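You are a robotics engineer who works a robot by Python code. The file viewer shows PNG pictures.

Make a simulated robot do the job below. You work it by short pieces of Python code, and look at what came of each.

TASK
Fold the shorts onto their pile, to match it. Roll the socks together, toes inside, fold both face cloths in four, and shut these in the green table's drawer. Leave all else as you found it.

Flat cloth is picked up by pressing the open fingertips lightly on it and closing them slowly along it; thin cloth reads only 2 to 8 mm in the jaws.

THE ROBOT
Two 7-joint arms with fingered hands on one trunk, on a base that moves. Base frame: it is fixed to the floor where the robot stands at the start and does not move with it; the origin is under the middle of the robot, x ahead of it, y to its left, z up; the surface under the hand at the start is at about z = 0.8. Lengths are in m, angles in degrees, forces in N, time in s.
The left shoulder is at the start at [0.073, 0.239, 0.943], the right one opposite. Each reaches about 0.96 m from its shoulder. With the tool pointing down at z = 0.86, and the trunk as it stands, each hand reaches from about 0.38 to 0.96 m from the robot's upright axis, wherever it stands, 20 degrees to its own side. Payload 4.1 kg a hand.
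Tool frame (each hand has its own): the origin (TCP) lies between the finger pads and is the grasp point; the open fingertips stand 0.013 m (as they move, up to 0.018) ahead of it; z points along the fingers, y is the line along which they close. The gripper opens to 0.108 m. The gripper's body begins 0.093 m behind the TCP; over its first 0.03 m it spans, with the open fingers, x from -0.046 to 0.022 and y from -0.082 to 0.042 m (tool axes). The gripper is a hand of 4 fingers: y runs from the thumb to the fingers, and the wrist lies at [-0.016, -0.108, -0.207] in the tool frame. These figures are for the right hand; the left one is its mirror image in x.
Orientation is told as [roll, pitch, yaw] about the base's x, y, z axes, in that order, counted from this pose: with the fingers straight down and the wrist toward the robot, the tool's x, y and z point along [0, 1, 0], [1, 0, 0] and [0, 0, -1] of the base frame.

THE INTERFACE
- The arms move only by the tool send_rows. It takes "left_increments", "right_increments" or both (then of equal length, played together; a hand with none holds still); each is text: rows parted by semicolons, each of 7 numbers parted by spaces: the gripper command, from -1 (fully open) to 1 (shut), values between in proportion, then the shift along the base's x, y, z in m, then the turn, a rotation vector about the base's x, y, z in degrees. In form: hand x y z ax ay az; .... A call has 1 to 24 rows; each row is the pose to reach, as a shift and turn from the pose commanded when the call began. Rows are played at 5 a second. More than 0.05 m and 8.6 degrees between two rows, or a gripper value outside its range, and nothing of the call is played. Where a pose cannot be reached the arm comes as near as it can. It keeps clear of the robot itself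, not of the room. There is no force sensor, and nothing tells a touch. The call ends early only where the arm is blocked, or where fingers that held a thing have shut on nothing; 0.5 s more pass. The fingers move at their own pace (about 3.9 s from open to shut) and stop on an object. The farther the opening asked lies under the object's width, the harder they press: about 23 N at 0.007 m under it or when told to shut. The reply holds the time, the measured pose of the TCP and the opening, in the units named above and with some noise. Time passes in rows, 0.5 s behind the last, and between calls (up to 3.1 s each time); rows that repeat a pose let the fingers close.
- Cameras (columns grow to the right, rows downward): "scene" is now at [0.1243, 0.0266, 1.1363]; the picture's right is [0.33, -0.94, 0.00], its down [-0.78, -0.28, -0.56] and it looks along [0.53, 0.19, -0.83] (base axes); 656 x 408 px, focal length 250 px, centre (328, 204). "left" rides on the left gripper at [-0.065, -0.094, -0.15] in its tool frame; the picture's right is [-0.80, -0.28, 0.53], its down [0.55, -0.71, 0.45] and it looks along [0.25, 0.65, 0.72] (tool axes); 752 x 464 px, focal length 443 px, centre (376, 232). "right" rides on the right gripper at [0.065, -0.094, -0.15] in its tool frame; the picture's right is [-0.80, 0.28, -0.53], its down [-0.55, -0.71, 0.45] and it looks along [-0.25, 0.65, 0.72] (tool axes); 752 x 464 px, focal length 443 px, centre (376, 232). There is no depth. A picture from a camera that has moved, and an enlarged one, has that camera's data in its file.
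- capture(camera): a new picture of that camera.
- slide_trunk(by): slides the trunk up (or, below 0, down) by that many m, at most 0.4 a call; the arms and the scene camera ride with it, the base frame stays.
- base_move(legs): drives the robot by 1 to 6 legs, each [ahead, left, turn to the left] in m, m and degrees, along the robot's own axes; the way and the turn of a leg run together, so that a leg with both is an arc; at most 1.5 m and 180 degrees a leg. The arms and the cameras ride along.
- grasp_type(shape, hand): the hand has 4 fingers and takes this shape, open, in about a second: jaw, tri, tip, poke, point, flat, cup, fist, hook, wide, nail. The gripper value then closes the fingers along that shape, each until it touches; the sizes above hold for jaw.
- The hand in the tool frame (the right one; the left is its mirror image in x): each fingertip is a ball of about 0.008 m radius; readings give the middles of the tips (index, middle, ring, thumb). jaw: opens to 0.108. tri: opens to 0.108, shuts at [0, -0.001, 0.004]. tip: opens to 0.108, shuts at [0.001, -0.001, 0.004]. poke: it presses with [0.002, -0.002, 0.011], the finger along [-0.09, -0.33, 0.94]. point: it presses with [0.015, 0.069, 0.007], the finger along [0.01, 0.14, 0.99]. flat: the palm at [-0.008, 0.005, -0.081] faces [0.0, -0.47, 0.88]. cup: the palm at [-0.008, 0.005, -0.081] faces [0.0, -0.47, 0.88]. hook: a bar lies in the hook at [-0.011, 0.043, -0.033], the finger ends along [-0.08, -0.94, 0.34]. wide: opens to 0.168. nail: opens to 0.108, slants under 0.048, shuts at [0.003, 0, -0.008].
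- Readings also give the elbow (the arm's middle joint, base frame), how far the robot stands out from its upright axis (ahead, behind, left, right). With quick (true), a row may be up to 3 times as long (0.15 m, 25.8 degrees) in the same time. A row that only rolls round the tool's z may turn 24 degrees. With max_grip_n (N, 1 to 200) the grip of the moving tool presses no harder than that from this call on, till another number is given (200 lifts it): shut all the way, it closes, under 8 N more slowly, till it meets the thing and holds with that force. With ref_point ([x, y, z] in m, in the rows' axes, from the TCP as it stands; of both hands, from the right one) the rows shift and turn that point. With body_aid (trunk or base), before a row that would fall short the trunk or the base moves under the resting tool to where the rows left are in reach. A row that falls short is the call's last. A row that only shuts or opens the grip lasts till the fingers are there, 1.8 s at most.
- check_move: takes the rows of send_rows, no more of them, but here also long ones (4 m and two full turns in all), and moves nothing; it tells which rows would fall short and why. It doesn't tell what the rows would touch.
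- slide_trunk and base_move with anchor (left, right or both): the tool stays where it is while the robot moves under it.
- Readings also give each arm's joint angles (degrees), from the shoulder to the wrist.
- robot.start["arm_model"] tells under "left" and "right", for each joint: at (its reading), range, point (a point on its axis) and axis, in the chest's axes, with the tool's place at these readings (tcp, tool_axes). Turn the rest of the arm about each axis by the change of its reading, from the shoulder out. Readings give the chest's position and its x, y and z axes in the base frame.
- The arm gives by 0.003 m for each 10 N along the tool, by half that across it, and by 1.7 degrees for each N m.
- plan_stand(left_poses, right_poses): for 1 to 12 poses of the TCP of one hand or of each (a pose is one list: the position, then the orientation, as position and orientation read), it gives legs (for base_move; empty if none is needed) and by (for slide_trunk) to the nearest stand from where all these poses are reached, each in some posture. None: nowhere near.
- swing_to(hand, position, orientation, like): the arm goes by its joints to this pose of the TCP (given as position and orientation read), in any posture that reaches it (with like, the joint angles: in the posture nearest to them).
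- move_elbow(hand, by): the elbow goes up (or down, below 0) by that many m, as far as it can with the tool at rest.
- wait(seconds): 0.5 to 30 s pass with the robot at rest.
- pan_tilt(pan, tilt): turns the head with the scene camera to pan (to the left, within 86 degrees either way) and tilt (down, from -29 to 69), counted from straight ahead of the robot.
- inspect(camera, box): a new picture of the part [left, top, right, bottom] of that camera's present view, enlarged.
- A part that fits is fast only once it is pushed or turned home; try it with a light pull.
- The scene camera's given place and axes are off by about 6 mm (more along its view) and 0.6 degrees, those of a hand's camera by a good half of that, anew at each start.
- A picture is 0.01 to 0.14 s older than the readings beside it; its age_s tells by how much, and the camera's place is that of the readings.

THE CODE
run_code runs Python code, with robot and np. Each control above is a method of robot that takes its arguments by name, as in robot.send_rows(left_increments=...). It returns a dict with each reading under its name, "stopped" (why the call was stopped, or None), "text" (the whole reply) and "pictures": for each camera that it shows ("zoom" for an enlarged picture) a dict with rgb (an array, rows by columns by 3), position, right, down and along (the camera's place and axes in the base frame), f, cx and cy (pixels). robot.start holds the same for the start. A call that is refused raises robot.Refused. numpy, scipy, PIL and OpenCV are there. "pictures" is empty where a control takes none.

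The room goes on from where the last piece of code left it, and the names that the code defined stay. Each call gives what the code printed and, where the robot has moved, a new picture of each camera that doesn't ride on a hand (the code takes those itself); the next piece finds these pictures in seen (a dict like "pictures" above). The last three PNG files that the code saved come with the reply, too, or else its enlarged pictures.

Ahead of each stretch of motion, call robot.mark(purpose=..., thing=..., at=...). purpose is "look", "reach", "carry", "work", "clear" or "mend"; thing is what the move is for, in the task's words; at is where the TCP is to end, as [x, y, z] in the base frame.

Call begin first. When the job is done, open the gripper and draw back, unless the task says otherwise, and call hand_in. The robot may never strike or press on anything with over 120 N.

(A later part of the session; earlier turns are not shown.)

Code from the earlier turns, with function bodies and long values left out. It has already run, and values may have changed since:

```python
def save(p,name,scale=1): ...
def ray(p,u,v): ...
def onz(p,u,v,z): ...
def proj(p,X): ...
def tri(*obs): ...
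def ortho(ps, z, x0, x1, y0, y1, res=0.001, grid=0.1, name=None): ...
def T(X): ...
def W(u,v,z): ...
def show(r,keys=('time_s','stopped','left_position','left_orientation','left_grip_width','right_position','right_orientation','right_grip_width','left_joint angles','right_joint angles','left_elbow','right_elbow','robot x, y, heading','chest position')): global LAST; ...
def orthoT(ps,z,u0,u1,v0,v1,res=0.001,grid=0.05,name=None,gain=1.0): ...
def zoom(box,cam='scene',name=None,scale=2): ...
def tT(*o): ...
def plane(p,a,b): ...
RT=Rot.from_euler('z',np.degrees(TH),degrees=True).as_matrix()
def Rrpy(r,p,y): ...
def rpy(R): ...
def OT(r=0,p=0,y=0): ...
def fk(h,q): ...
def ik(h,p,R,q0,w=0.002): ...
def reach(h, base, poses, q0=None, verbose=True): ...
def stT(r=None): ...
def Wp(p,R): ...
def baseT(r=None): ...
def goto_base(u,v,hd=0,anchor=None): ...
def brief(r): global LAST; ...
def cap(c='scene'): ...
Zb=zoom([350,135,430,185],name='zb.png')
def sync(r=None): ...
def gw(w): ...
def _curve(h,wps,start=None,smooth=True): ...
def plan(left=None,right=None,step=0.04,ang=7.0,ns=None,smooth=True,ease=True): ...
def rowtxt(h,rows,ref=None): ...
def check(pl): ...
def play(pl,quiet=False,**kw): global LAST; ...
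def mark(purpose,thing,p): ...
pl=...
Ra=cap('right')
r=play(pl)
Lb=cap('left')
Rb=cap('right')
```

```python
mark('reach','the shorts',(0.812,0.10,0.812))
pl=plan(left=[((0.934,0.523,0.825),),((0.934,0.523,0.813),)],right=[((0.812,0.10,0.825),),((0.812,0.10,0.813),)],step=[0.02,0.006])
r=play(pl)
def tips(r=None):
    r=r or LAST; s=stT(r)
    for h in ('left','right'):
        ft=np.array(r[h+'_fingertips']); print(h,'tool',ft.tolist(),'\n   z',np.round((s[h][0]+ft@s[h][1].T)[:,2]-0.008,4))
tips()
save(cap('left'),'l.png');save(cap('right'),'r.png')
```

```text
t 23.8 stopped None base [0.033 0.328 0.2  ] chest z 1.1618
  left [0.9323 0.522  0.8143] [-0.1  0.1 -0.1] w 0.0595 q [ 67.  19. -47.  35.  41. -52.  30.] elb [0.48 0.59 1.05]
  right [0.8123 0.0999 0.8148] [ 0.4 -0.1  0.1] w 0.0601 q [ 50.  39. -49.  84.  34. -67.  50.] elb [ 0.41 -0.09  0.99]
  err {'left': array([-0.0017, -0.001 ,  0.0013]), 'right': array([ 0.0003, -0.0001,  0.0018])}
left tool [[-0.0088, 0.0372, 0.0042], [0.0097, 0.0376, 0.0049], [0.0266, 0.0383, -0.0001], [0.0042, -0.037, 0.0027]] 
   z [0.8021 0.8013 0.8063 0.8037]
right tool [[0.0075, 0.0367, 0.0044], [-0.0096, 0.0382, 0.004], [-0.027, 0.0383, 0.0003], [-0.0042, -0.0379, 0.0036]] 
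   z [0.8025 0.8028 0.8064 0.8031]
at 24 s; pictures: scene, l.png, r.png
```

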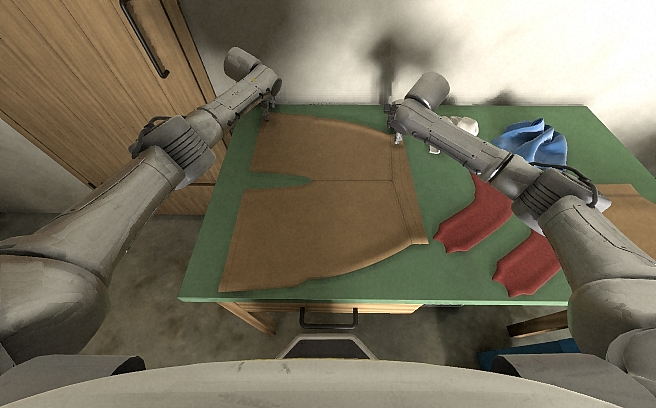

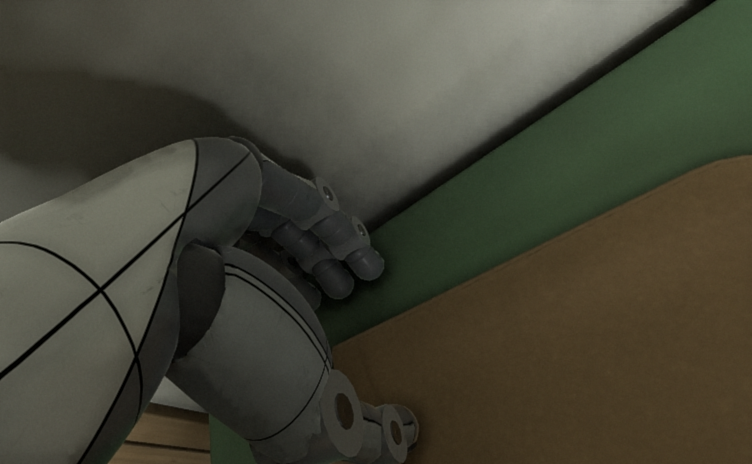

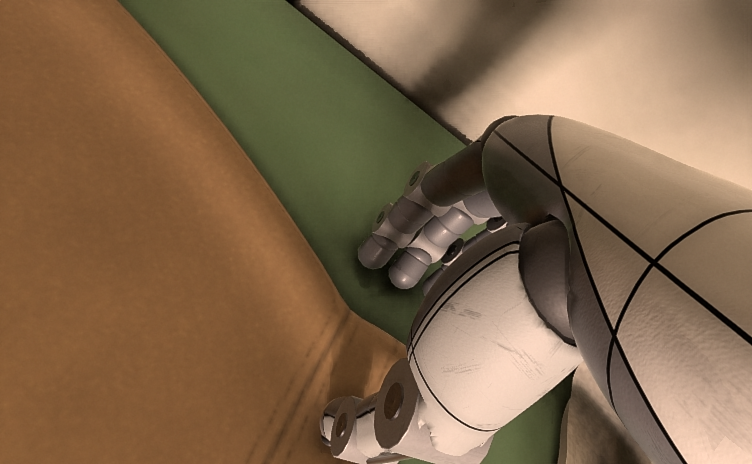

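```python
pl=plan(left=[((0.934,0.523,0.810),)],right=[((0.812,0.10,0.810),)],step=0.003)
r=play(pl); tips()
```

```text
t 24.5 stopped None base [0.033 0.328 0.2  ] chest z 1.1619
  left [0.9323 0.5218 0.8136] [-0.   0.2 -0.1] w 0.0595 q [ 67.  18. -47.  34.  41. -52.  29.] elb [0.48 0.58 1.05]
  right [0.8119 0.0999 0.8142] [ 0.3 -0.   0.2] w 0.0598 q [ 50.  39. -49.  84.  34. -67.  50.] elb [ 0.41 -0.09  0.99]
  err {'left': array([-0.0017, -0.0012,  0.0036]), 'right': array([-0.0001, -0.0001,  0.0042])}
left tool [[-0.0088, 0.0372, 0.0042], [0.0097, 0.0376, 0.0049], [0.0266, 0.0383, -0.0001], [0.0037, -0.0375, 0.0031]] 
   z [0.8013 0.8006 0.8056 0.8026]
right tool [[0.0075, 0.0367, 0.0044], [-0.0096, 0.0382, 0.004], [-0.027, 0.0383, 0.0003], [-0.0045, -0.0368, 0.0032]] 
   z [0.8018 0.8021 0.8058 0.803 ]
at 24 s; pictures: scene
```

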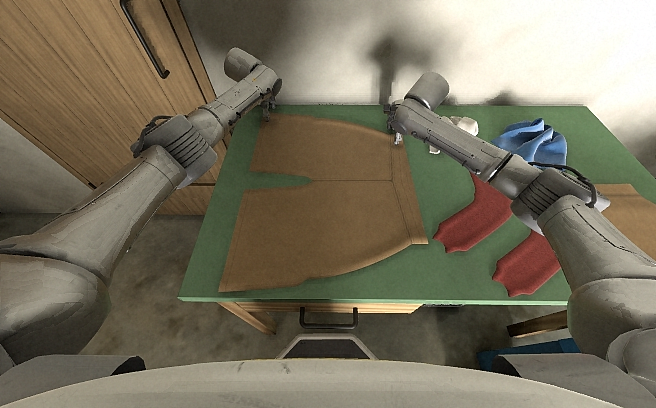

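```python
pl=plan(left=[((0.934,0.523,0.8118),None,gw(0.04)),((0.934,0.523,0.8118),None,1.0),(None,None,1.0)],right=[((0.812,0.10,0.812),None,gw(0.04)),((0.812,0.10,0.812),None,1.0),(None,None,1.0)],ns=[3,6,1])
r=play(pl); tips()
save(cap('left'),'l.png');save(cap('right'),'r.png')
```

```text
t 29.6 stopped None base [0.033 0.328 0.2  ] chest z 1.1618
  left [0.9328 0.5213 0.8138] [-0.1  0.  -0.1] w 0.0062 q [ 67.  18. -47.  35.  41. -52.  30.] elb [0.48 0.58 1.05]
  right [0.8119 0.0998 0.8133] [ 0.4 -0.3  0.1] w 0.0099 q [ 49.  39. -49.  84.  34. -67.  50.] elb [ 0.41 -0.09  0.99]
  err {'left': array([-0.0012, -0.0017,  0.002 ]), 'right': array([-0.0001, -0.0002,  0.0013])}
left tool [[-0.0068, 0.0107, 0.0034], [0.0092, 0.0101, 0.003], [0.0281, 0.0059, -0.0004], [-0.0017, -0.005, 0.0008]] 
   z [0.8024 0.8028 0.8062 0.805 ]
right tool [[0.0092, 0.0117, 0.0042], [-0.0088, 0.0129, 0.0025], [-0.027, 0.0097, -0.0003], [0.0026, -0.0021, 0.0001]] 
   z [0.8012 0.8028 0.8055 0.8052]
at 30 s; pictures: scene, l.png, r.png
```

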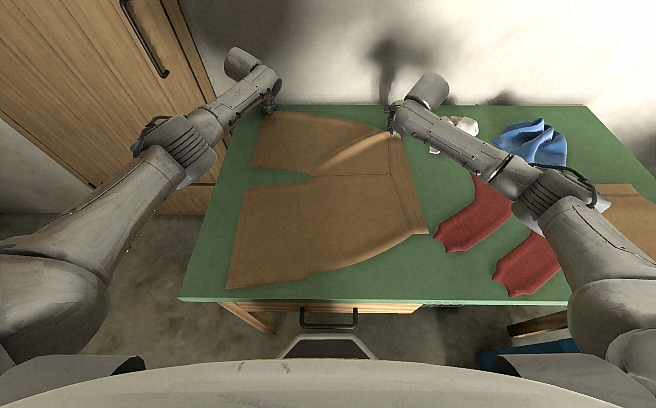

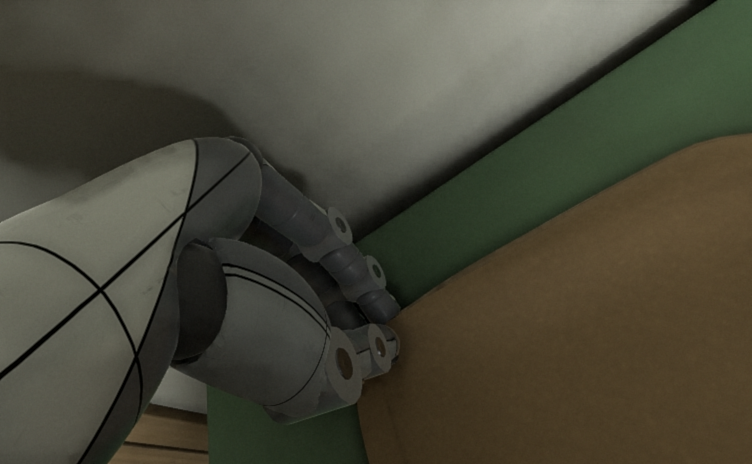

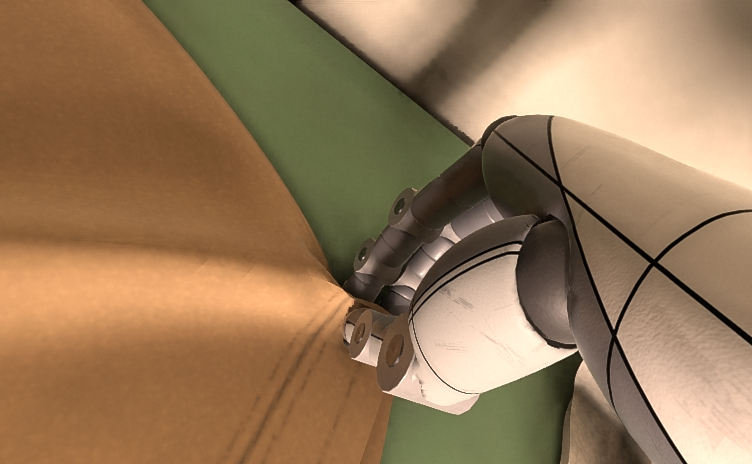

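```python
P4=cap(); orthoT(P4,0.804,0.25,1.02,0.0,0.65,name='o4.png',res=0.0008)
mark('work','the shorts',(0.76,0.105,0.90))
pl=plan(left=[((0.925,0.523,0.84),),((0.85,0.523,0.95),)],right=[((0.806,0.10,0.835),),((0.765,0.10,0.90),)],step=0.025)
r=play(pl); tips()
P5=cap(); save(P5,'s.png',2)
```

```text
t 31.6 stopped None base [0.033 0.328 0.2  ] chest z 1.1616
  left [0.8467 0.5223 0.9509] [-0.1 -0.1 -0.1] w 0.0037 q [ 61.  35. -40.  81.  39. -81.  44.] elb [0.45 0.7  1.05]
  right [0.7647 0.0998 0.9002] [ 0.3 -0.3  0.1] w 0.0071 q [ 50.  46. -45. 102.  38. -79.  54.] elb [ 0.4  -0.13  1.02]
  err {'left': array([-0.0033, -0.0007,  0.0009]), 'right': array([-0.0003, -0.0002,  0.0002])}
left tool [[-0.0089, 0.0096, 0.0038], [0.01, 0.0087, 0.0045], [0.028, 0.0045, 0.0003], [-0.0017, -0.005, 0.0008]] 
   z [0.9391 0.9384 0.9426 0.9421]
right tool [[0.0092, 0.0117, 0.0042], [-0.0101, 0.0129, 0.0046], [-0.0271, 0.0076, 0.0001], [0.0014, -0.0031, 0.0002]] 
   z [0.8881 0.8876 0.892  0.892 ]
at 32 s; pictures: scene, o4.png, s.png
```

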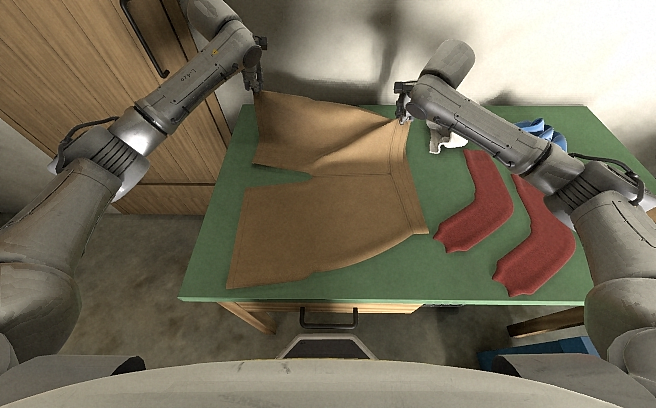

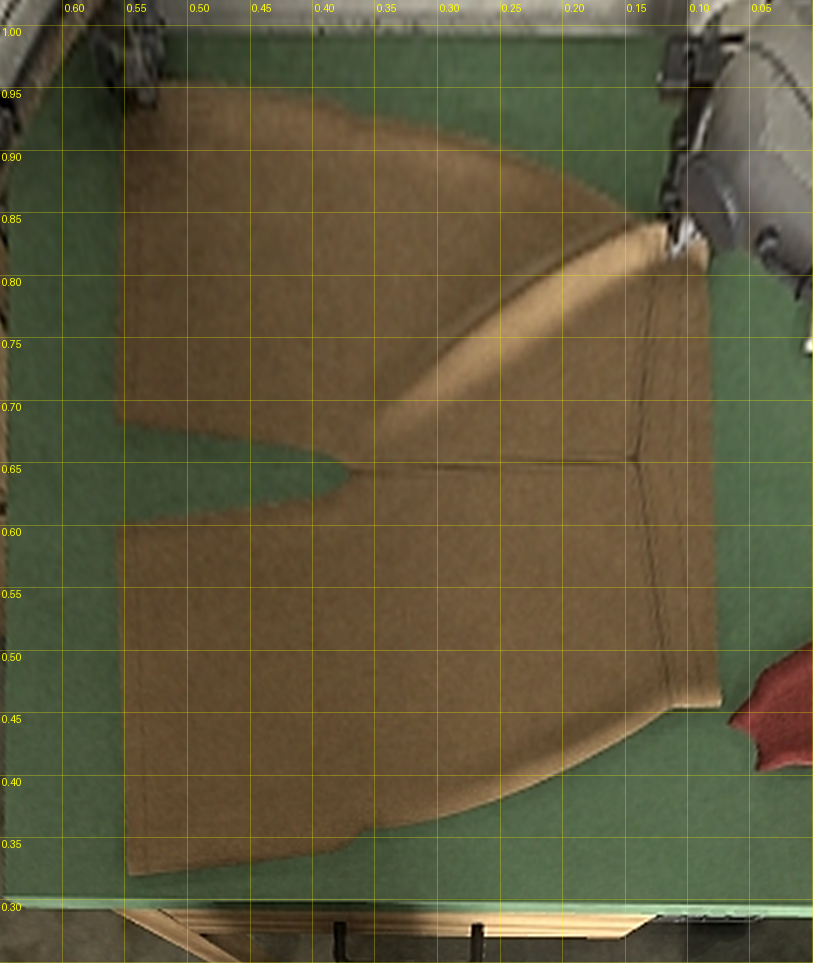

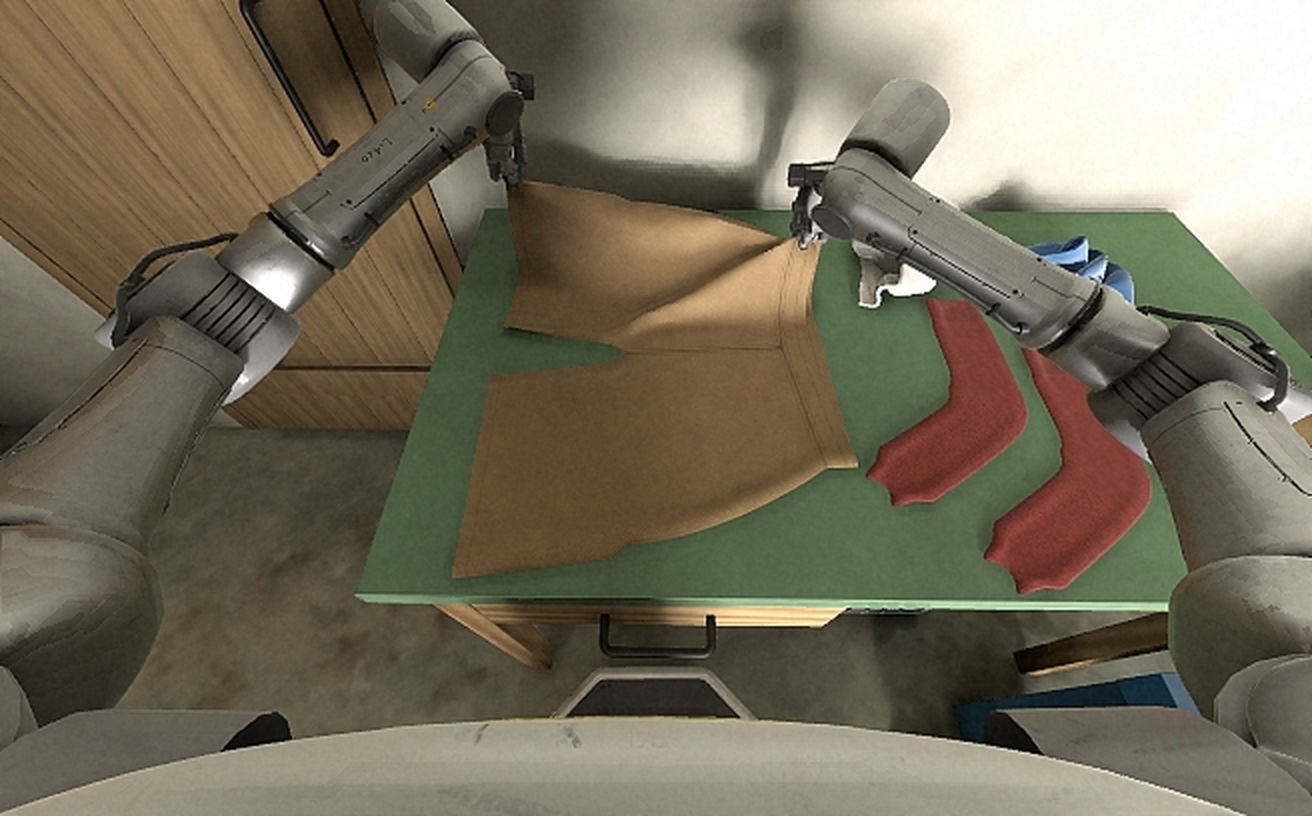

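```python
b=(-0.10,0.33,0,1.16)
reach('left',b,[((0.58,0.52,1.08),OT()),((0.45,0.52,0.98),OT(0,-10,0)),((0.34,0.52,0.83),OT(0,-25,0))])
reach('right',b,[((0.58,0.10,0.96),OT()),((0.47,0.10,0.83),OT(0,-25,0))])
pl=plan(left=[((0.77,0.523,1.04),),((0.705,0.522,1.085),)],right=[((0.735,0.10,0.94),),((0.713,0.10,0.962),)],step=0.025)
r=play(pl)
if not r['bad']:
    r=goto_base(-0.10,0.33,0); brief(r); sync()
P5=cap(); save(P5,'s.png',2)
```

```text
left [0.58 0.52 1.08] [0. 0. 0.] err 0.000 0.0 [  61.   44.  -32.  113.   48. -106.   56.] elbow [0.31 0.76 1.08]
left [0.45 0.52 0.98] [  0. -10.   0.] err 0.005 0.3 [  34.   35.  -29.  141.   20. -112.   55.] elbow [0.22 0.75 0.92]
left [0.34 0.52 0.83] [  0. -25.   0.] err 0.005 1.2 [ -9.  29. -43. 141. -33. -72.  51.] elbow [-0.07  0.74  0.82]
right [0.58 0.1  0.96] [0. 0. 0.] err 0.000 0.0 [ 50.  51. -41. 115.  43. -89.  59.] elbow [ 0.26 -0.15  1.04]
right [0.47 0.1  0.83] [  0. -25.   0.] err 0.000 0.0 [ 15.  49. -48. 129. -14. -69.  72.] elbow [ 0.09 -0.18  0.91]
t 34.8 stopped None base [0.033 0.328 0.2  ] chest z 1.162
  left [0.7029 0.5214 1.0866] [-0.1  0.1 -0.1] w 0.0037 q [  64.   50.  -36.  115.   54. -102.   61.] elb [0.43 0.78 1.11]
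  right [0.7127 0.1    0.9623] [ 0.4 -0.2  0.1] w 0.0068 q [ 50.  51. -41. 115.  43. -89.  59.] elb [ 0.39 -0.15  1.04]
  err {'left': array([-0.0021, -0.0006,  0.0016]), 'right': array([-0.0003, -0.    ,  0.0003])}
t 36.8 stopped None base [-0.107  0.323 -0.3  ] chest z 1.162
  left [0.5697 0.5226 1.0864] [-0.1  0.2 -0.2] w 0.0037 q [  64.   50.  -36.  115.   54. -102.   61.] elb [0.3  0.78 1.11]
  right [0.5786 0.1011 0.9617] [ 0.4 -0.2  0.1] w 0.0068 q [ 50.  51. -41. 115.  43. -89.  59.] elb [ 0.25 -0.15  1.04]
at 37 s; pictures: scene, s.png
```

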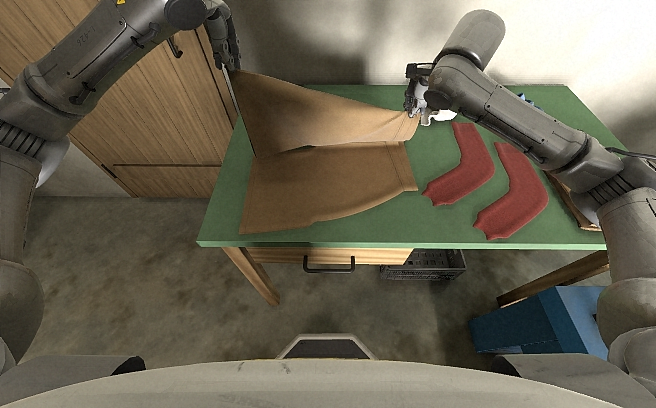

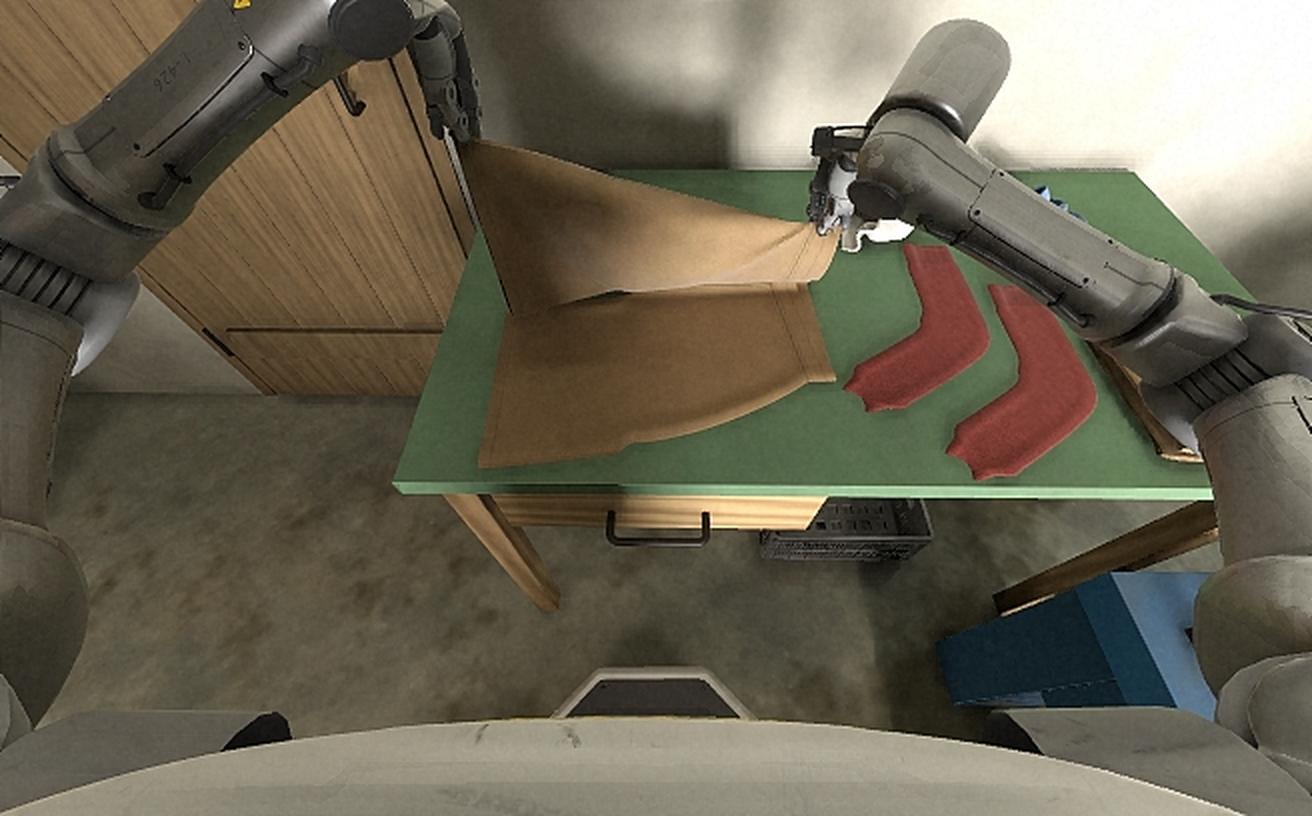

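```python
orthoT(P5,0.804,0.25,0.8,0.0,0.65,name='o.png',res=0.0008)
pl=plan(left=[((0.47,0.52,1.0),OT(0,-8,0)),((0.385,0.517,0.90),OT(0,-16,0)),((0.345,0.515,0.845),OT(0,-20,0))],right=[((0.53,0.10,0.925),OT(0,-8,0)),((0.495,0.098,0.875),OT(0,-16,0)),((0.478,0.096,0.845),OT(0,-20,0))],step=0.025)
c=check(pl)
```

```text
check (14 rows): left hand would fall short: row 12, 13, 14 (row 12: the arm would meet the robot's body; short by 0.022 m and 1.0 degrees; the last pose is in reach with the trunk moved by 0.05 m; with body_aid the robot looks for a place from which the rows are in reach)
left fingertips at the last pose, as now bent (base frame): [[0.477, 0.394, 0.844], [0.481, 0.412, 0.844], [0.48, 0.431, 0.846], [0.465, 0.404, 0.842]]
right fingertips at the last pose, as now bent (base frame): [[0.501, -0.028, 0.845], [0.496, -0.047, 0.845], [0.485, -0.062, 0.847], [0.484, -0.031, 0.844]]
at 38 s; pictures: scene, o.png
```

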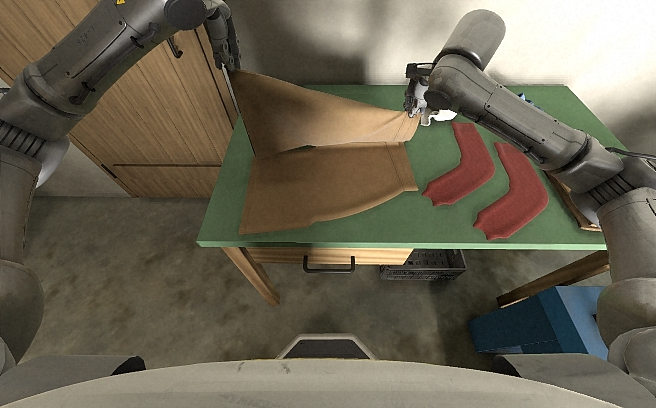

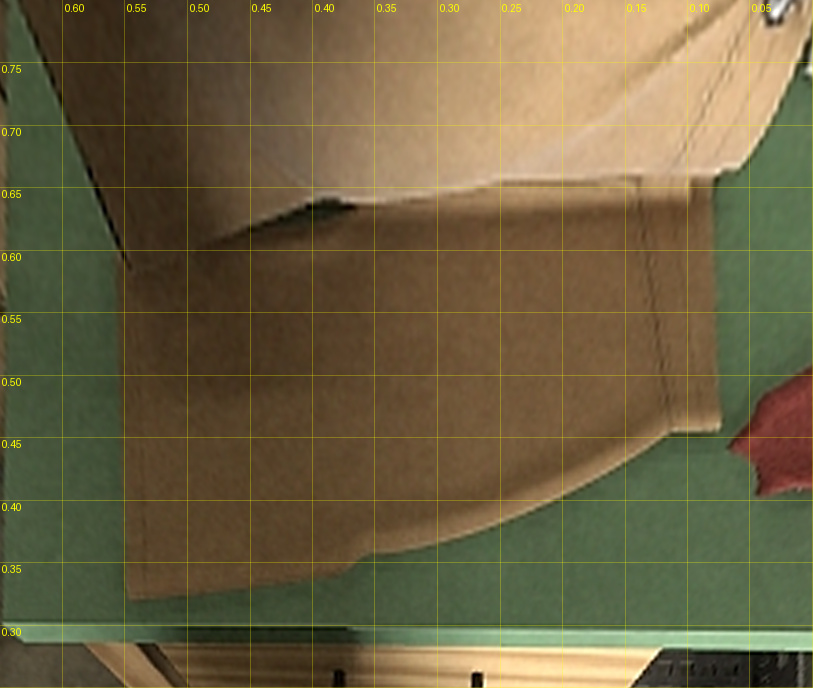

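```python
for pit in (-14,-10,-5,0):
    pl=plan(left=[((0.47,0.52,1.0),OT(0,pit*0.3,0)),((0.385,0.517,0.90),OT(0,pit*0.7,0)),((0.345,0.515,0.84),OT(0,pit,0))],right=[((0.53,0.10,0.925),OT(0,-10,0)),((0.495,0.098,0.875),OT(0,-18,0)),((0.478,0.096,0.84),OT(0,-25,0))],step=0.025)
    c=check(pl)
    if 'every row' in c['text']: break
if 'every row' in c['text']:
    mark('work','the shorts',(0.345,0.515,0.84))
    r=play(pl)
    P5=cap(); save(P5,'s.png',2); save(cap('left'),'l.png');save(cap('right'),'r.png')
```

```text
check (14 rows): left hand would fall short: row 14 (row 14: the arm would meet the robot's body; short by 0.027 m and 2.0 degrees; another posture of the arm reaches the last pose; with body_aid the robot looks for a place from which the rows are in reach)
left fingertips at the last pose, as now bent (base frame): [[0.476, 0.394, 0.838], [0.48, 0.412, 0.838], [0.48, 0.431, 0.841], [0.464, 0.404, 0.838]]
right fingertips at the last pose, as now bent (base frame): [[0.501, -0.028, 0.841], [0.496, -0.047, 0.841], [0.485, -0.062, 0.843], [0.484, -0.031, 0.839]]
check (14 rows): every row is in reach
left fingertips at the last pose, as now bent (base frame): [[0.476, 0.394, 0.837], [0.48, 0.412, 0.837], [0.48, 0.431, 0.84], [0.464, 0.404, 0.838]]
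right fingertips at the last pose, as now bent (base frame): [[0.501, -0.028, 0.841], [0.496, -0.047, 0.841], [0.485, -0.062, 0.843], [0.484, -0.031, 0.839]]
t 42.1 stopped None base [-0.107  0.323 -0.3  ] chest z 1.163
  left [0.3446 0.5149 0.8398] [ 0.3 -9.8 -0.3] w 0.0012 q [ -3.   1. -24. 144. -17. -96.  14.] elb [-0.03  0.56  0.78]
  right [0.4767 0.0952 0.8402] [ -0.2 -24.9   0.1] w 0.0065 q [ 18.  51. -48. 128. -12. -69.  72.] elb [ 0.09 -0.19  0.92]
  err {'left': array([-0.0004, -0.0001, -0.0002]), 'right': array([-0.0013, -0.0008,  0.0002])}
at 42 s; pictures: scene, s.png, l.png, r.png
```

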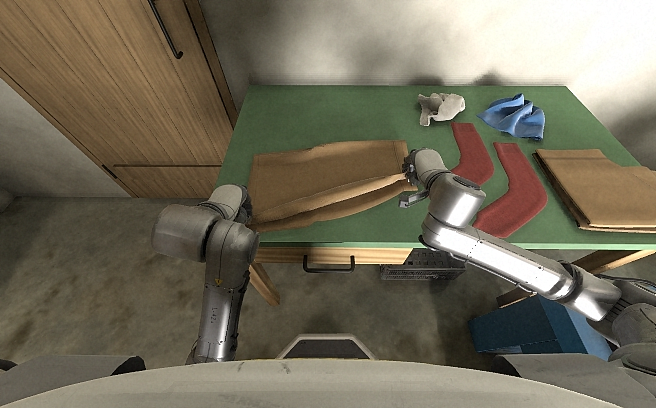

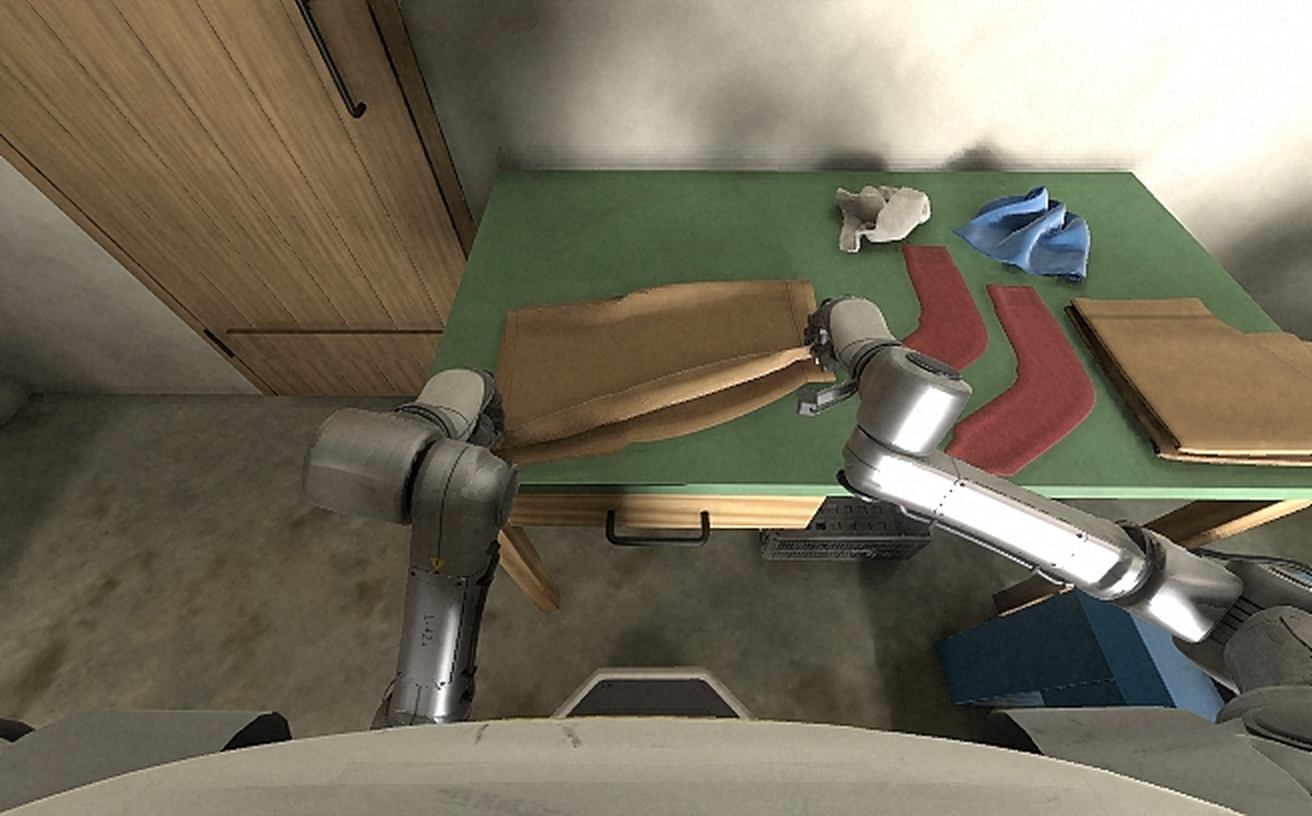

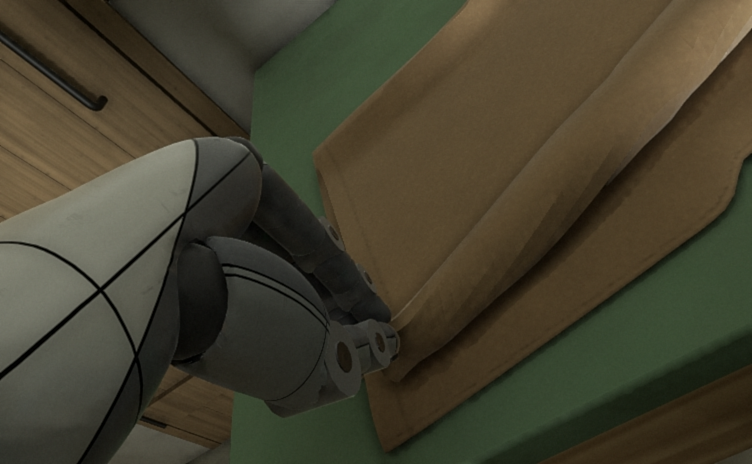

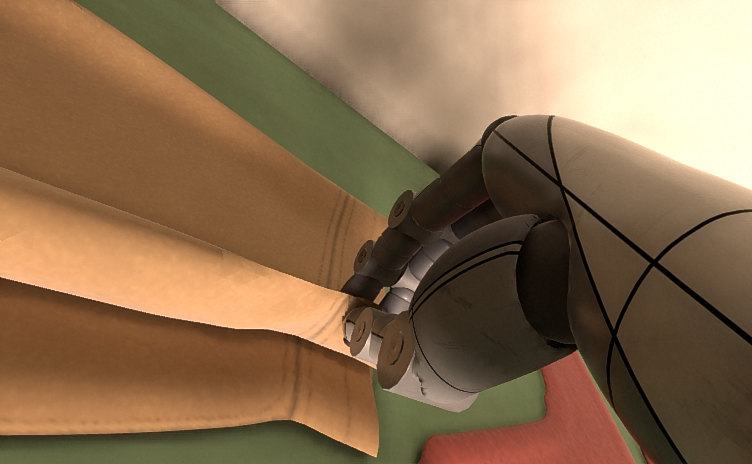

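```python
mark('work','the shorts',(0.315,0.513,0.825))
r=goto_base(-0.19,0.323,0,anchor='both'); brief(r); sync()
pl=plan(left=[((0.325,0.514,0.835),OT(0,-25,0)),((0.312,0.513,0.827),OT(0,-35,0))],right=[((0.463,0.096,0.835),OT(0,-30,0)),((0.452,0.096,0.827),OT(0,-35,0))],step=0.01,ang=5)
c=check(pl)
if 'every row' in c['text']:
    r=play(pl)
    P5=cap(); save(P5,'s.png',2); save(cap('left'),'l.png');save(cap('right'),'r.png')
```

```text
t 45.0 stopped None base [-0.188  0.326  0.2  ] chest z 1.1617
  left [0.3447 0.5151 0.84  ] [ -0.2 -10.1   0.2] w 0.0012 q [  8.   1. -18. 132. -12. -94.  16.] elb [-0.04  0.56  0.79]
  right [0.4775 0.0964 0.8404] [ -0.2 -25.2  -0.1] w 0.0065 q [ 26.  48. -48. 116.  -6. -64.  71.] elb [ 0.06 -0.17  0.93]
check (5 rows): every row is in reach
left fingertips at the last pose, as now bent (base frame): [[0.447, 0.406, 0.829], [0.446, 0.42, 0.828], [0.446, 0.439, 0.829], [0.433, 0.411, 0.824]]
right fingertips at the last pose, as now bent (base frame): [[0.476, -0.021, 0.83], [0.471, -0.04, 0.83], [0.46, -0.054, 0.83], [0.461, -0.024, 0.825]]
t 46.7 stopped None base [-0.188  0.326  0.2  ] chest z 1.1616
  left [0.3124 0.5129 0.8265] [  0.1 -35.    0. ] w 0.0012 q [-12.  13. -31. 132. -33. -52.  37.] elb [-0.18  0.64  0.79]
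  right [0.4523 0.0961 0.8264] [ -0.  -34.9  -0.1] w 0.0062 q [ 17.  46. -46. 115. -25. -56.  78.] elb [ 0.01 -0.16  0.9 ]
  err {'left': array([ 0.0004, -0.0001, -0.0005]), 'right': array([ 0.0003,  0.0001, -0.0006])}
at 47 s; pictures: scene, s.png, l.png, r.png
```

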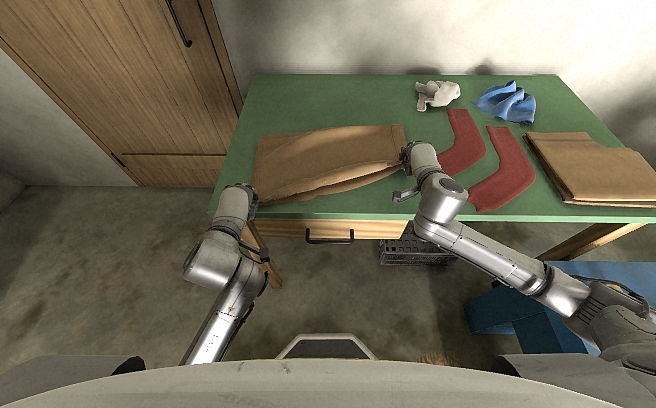

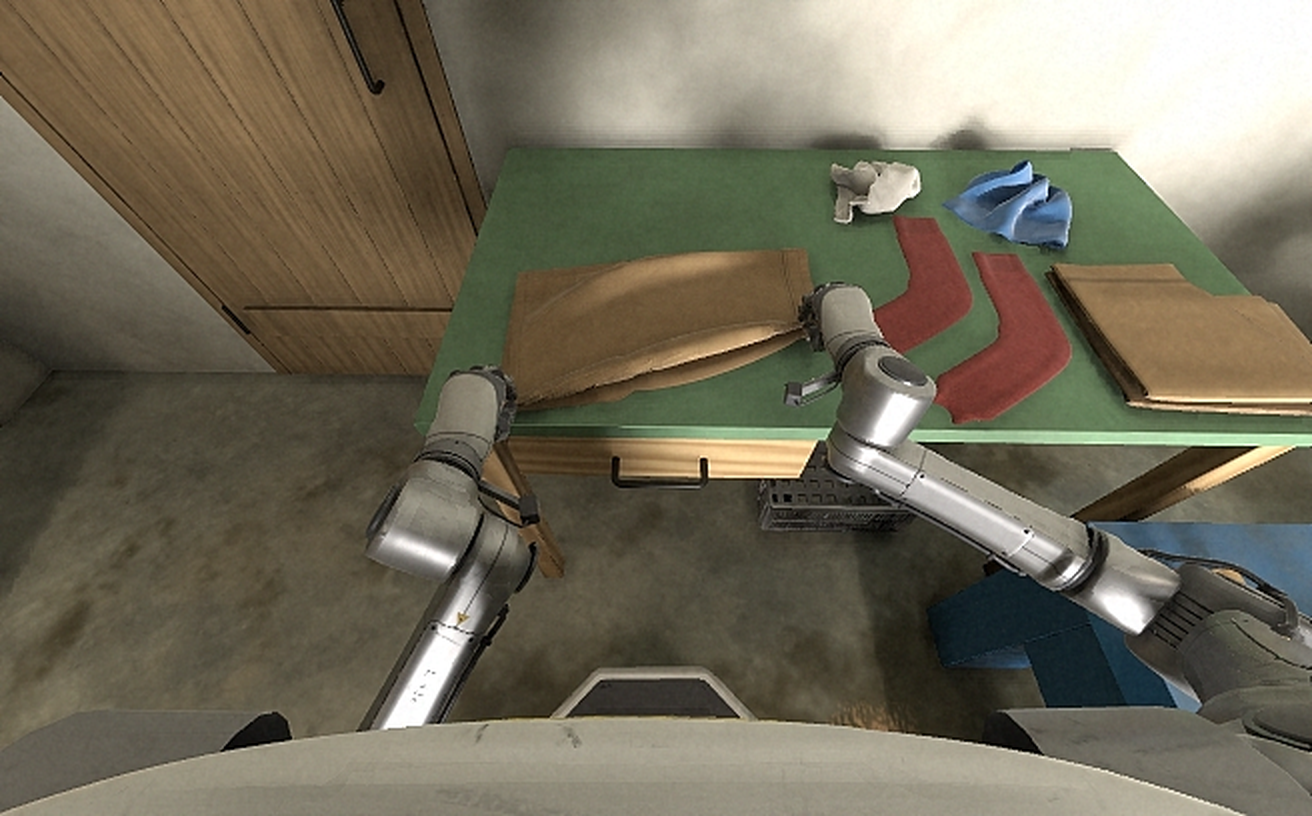

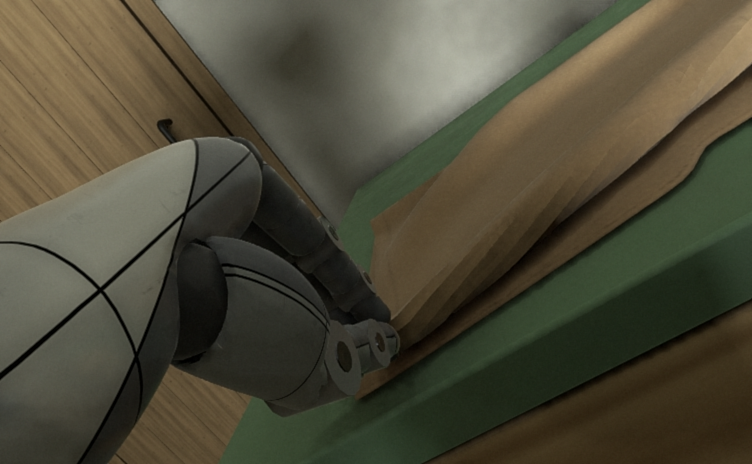

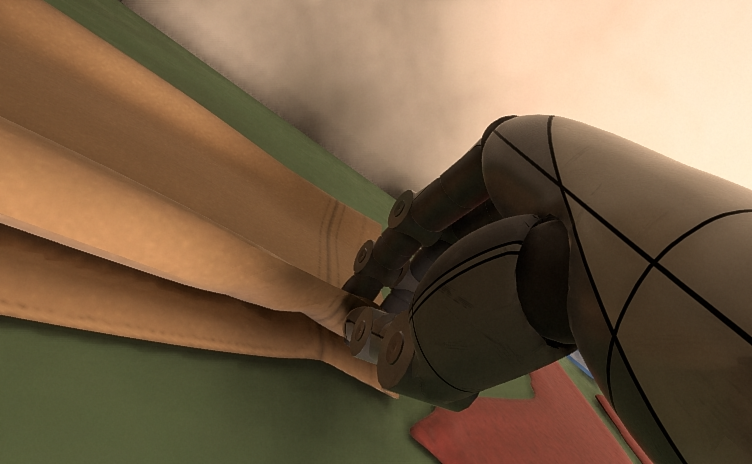

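```python
Zs=zoom([245,115,420,215],name='z.png')
zoom([0,60,420,400],cam='right',name='z2.png',scale=1.5);
```

```text
at 47 s; pictures: z.png, z2.png
```

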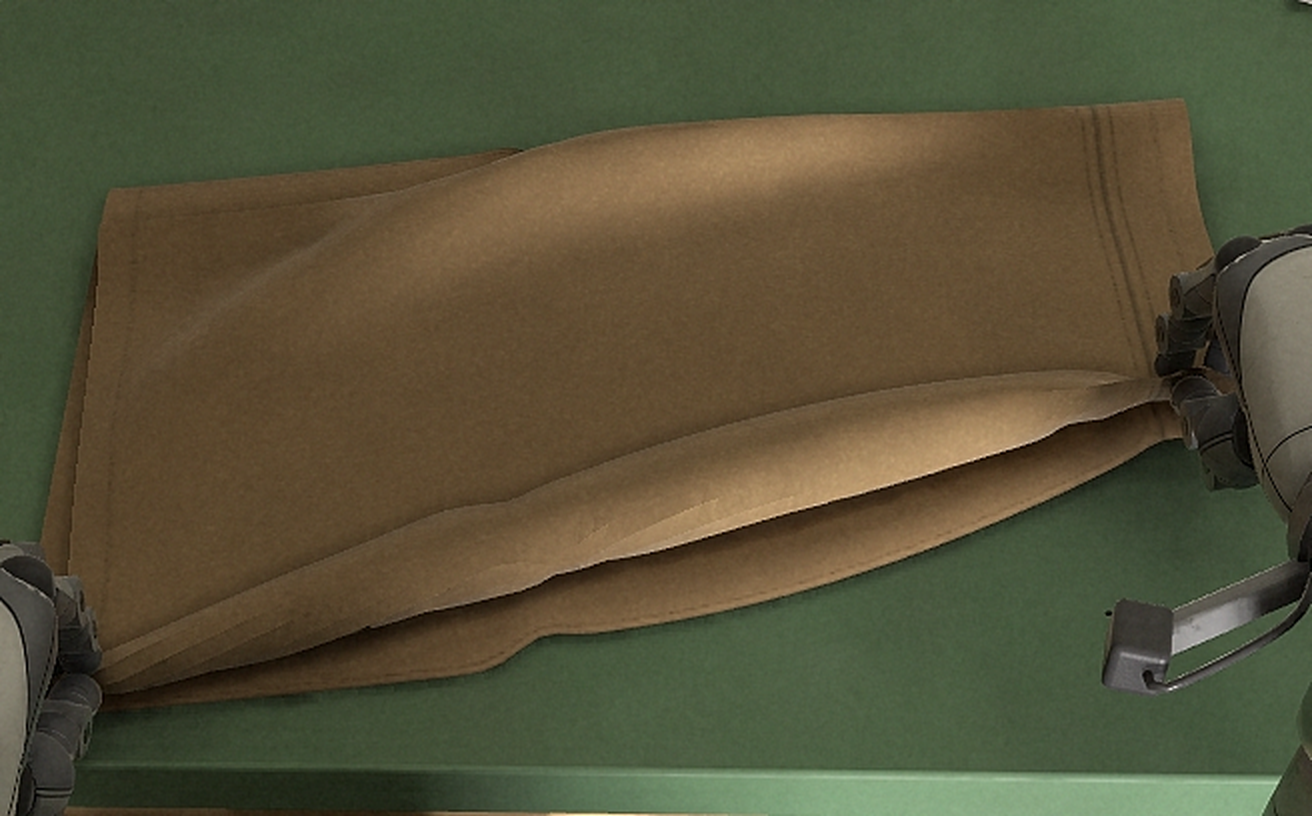

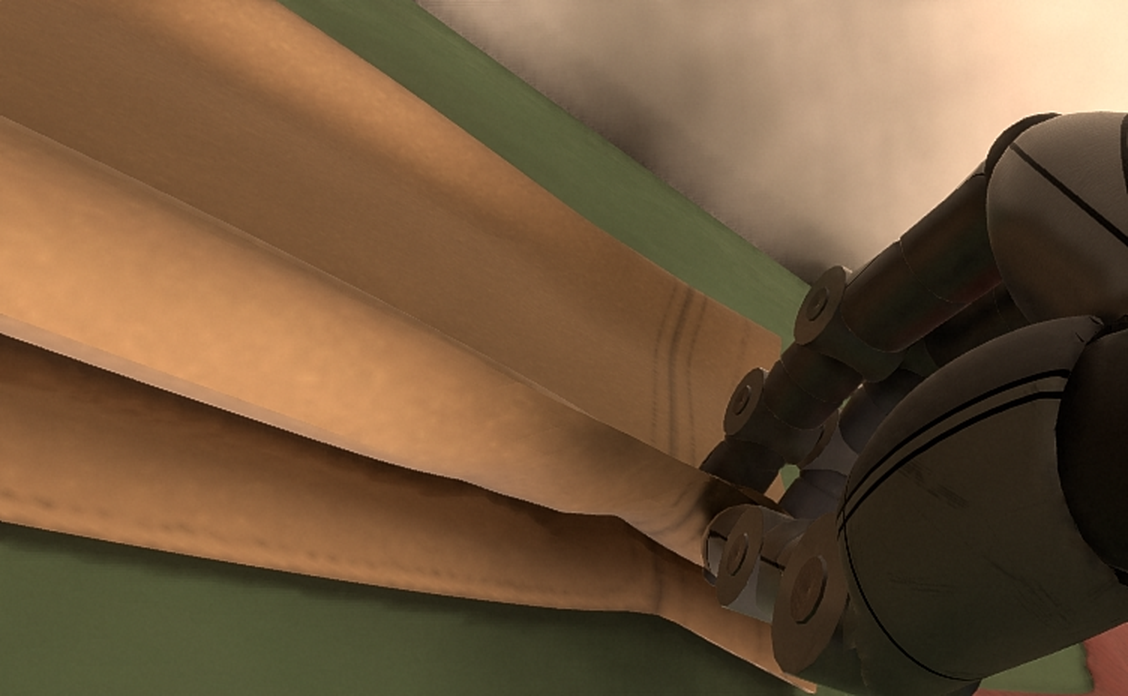

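```python
mark('clear','the shorts',(0.30,0.55,0.92))
pl=plan(left=[((0.312,0.513,0.835),None,gw(0.035)),((0.30,0.52,0.855),None,gw(0.045)),((0.31,0.57,0.92),OT(0,-20,0),gw(0.06))],right=[((0.452,0.096,0.835),None,gw(0.035)),((0.44,0.09,0.855),None,gw(0.045)),((0.43,0.04,0.92),OT(0,-20,0),gw(0.06))],ns=[7,2,0])
c=check(pl)
if 'every row' in c['text']:
    r=play(pl)
    Zs=zoom([245,115,420,215],name='z.png')
    orthoT(Zs,0.806,0.25,0.75,0.0,0.65,name='o.png',res=0.0006)
```

```text
check (12 rows): left hand would fall short: row 11, 12 (row 11: joint 4 at its end (1 is at the shoulder); short by 0.003 m and 1.0 degrees; another posture of the arm reaches the last pose; with body_aid the robot looks for a place from which the rows are in reach)
left fingertips at the last pose, as now bent (base frame): [[0.461, 0.463, 0.919], [0.459, 0.475, 0.919], [0.46, 0.494, 0.921], [0.446, 0.467, 0.918]]
right fingertips at the last pose, as now bent (base frame): [[0.441, -0.07, 0.919], [0.436, -0.088, 0.92], [0.424, -0.102, 0.922], [0.425, -0.072, 0.919]]
at 47 s; pictures: scene
```

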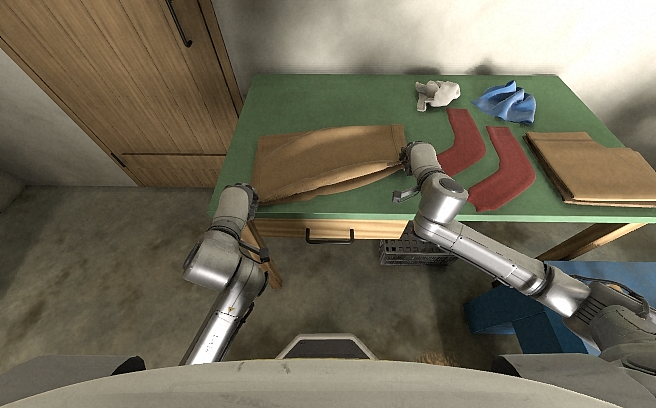

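```python
pl=plan(left=[((0.312,0.513,0.835),None,gw(0.035)),((0.305,0.525,0.858),OT(0,-30,0),gw(0.045)),((0.35,0.60,0.91),OT(0,-12,-15),gw(0.06))],right=[((0.452,0.096,0.835),None,gw(0.035)),((0.44,0.09,0.855),None,gw(0.045)),((0.43,0.04,0.92),OT(0,-15,0),gw(0.06))],ns=[7,2,0])
c=check(pl)
if 'every row' in c['text']:
    r=play(pl)
    Zs=zoom([245,115,420,215],name='z.png')
    orthoT(Zs,0.806,0.25,0.75,0.0,0.65,name='o.png',res=0.0006)
```

```text
check (13 rows): every row is in reach
left fingertips at the last pose, as now bent (base frame): [[0.505, 0.479, 0.907], [0.507, 0.491, 0.908], [0.513, 0.509, 0.911], [0.492, 0.486, 0.908]]
right fingertips at the last pose, as now bent (base frame): [[0.441, -0.07, 0.918], [0.436, -0.088, 0.919], [0.425, -0.102, 0.921], [0.425, -0.072, 0.919]]
t 51.7 stopped None base [-0.188  0.326  0.2  ] chest z 1.1618
  left [0.3496 0.6001 0.9096] [ -0.2 -12.  -15. ] w 0.0589 q [ 13.  22.  -2. 140.  25. -98.  13.] elb [0.   0.71 0.82]
  right [0.4305 0.0406 0.9189] [  0.  -15.1  -0.1] w 0.0583 q [ 29.  63. -40. 130.  20. -73.  67.] elb [ 0.05 -0.23  1.02]
  err {'left': array([-0.0004,  0.0001, -0.0004]), 'right': array([ 0.0005,  0.0006, -0.0011])}
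at 52 s; pictures: scene, z.png, o.png
```

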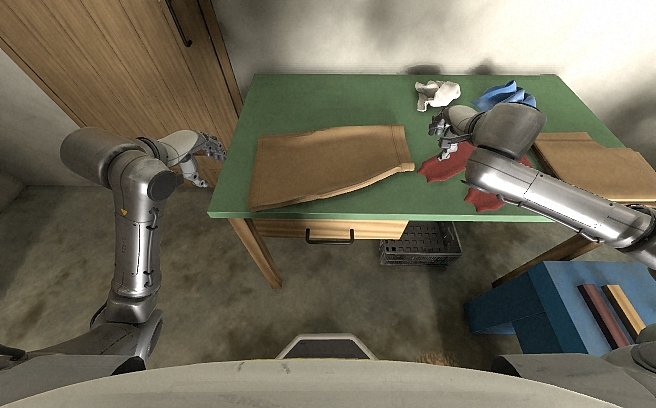

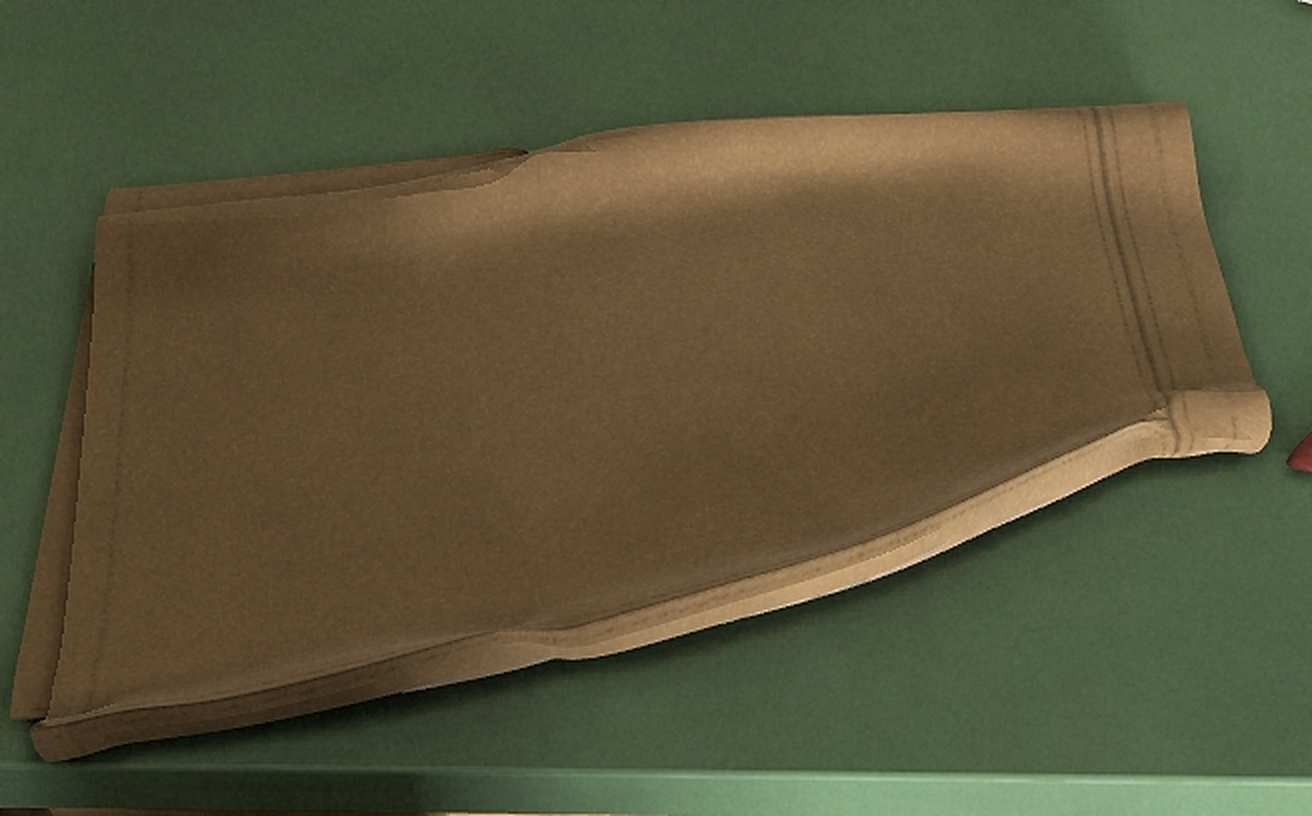

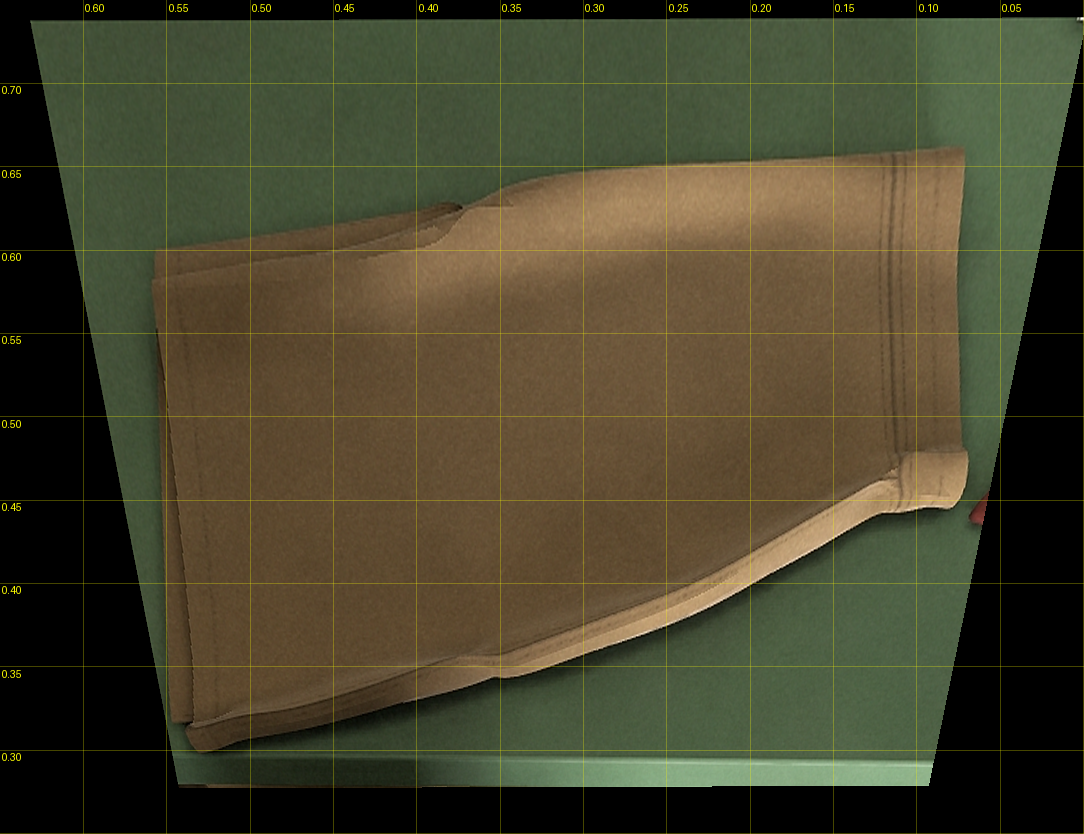

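```python
Lc=cap('left');Rc=cap('right');save(Lc,'l.png',1.5);save(Rc,'r.png',1.5)
zoom([375,150,425,185],name='z.png');
```

```text
at 52 s; pictures: l.png, r.png, z.png
```

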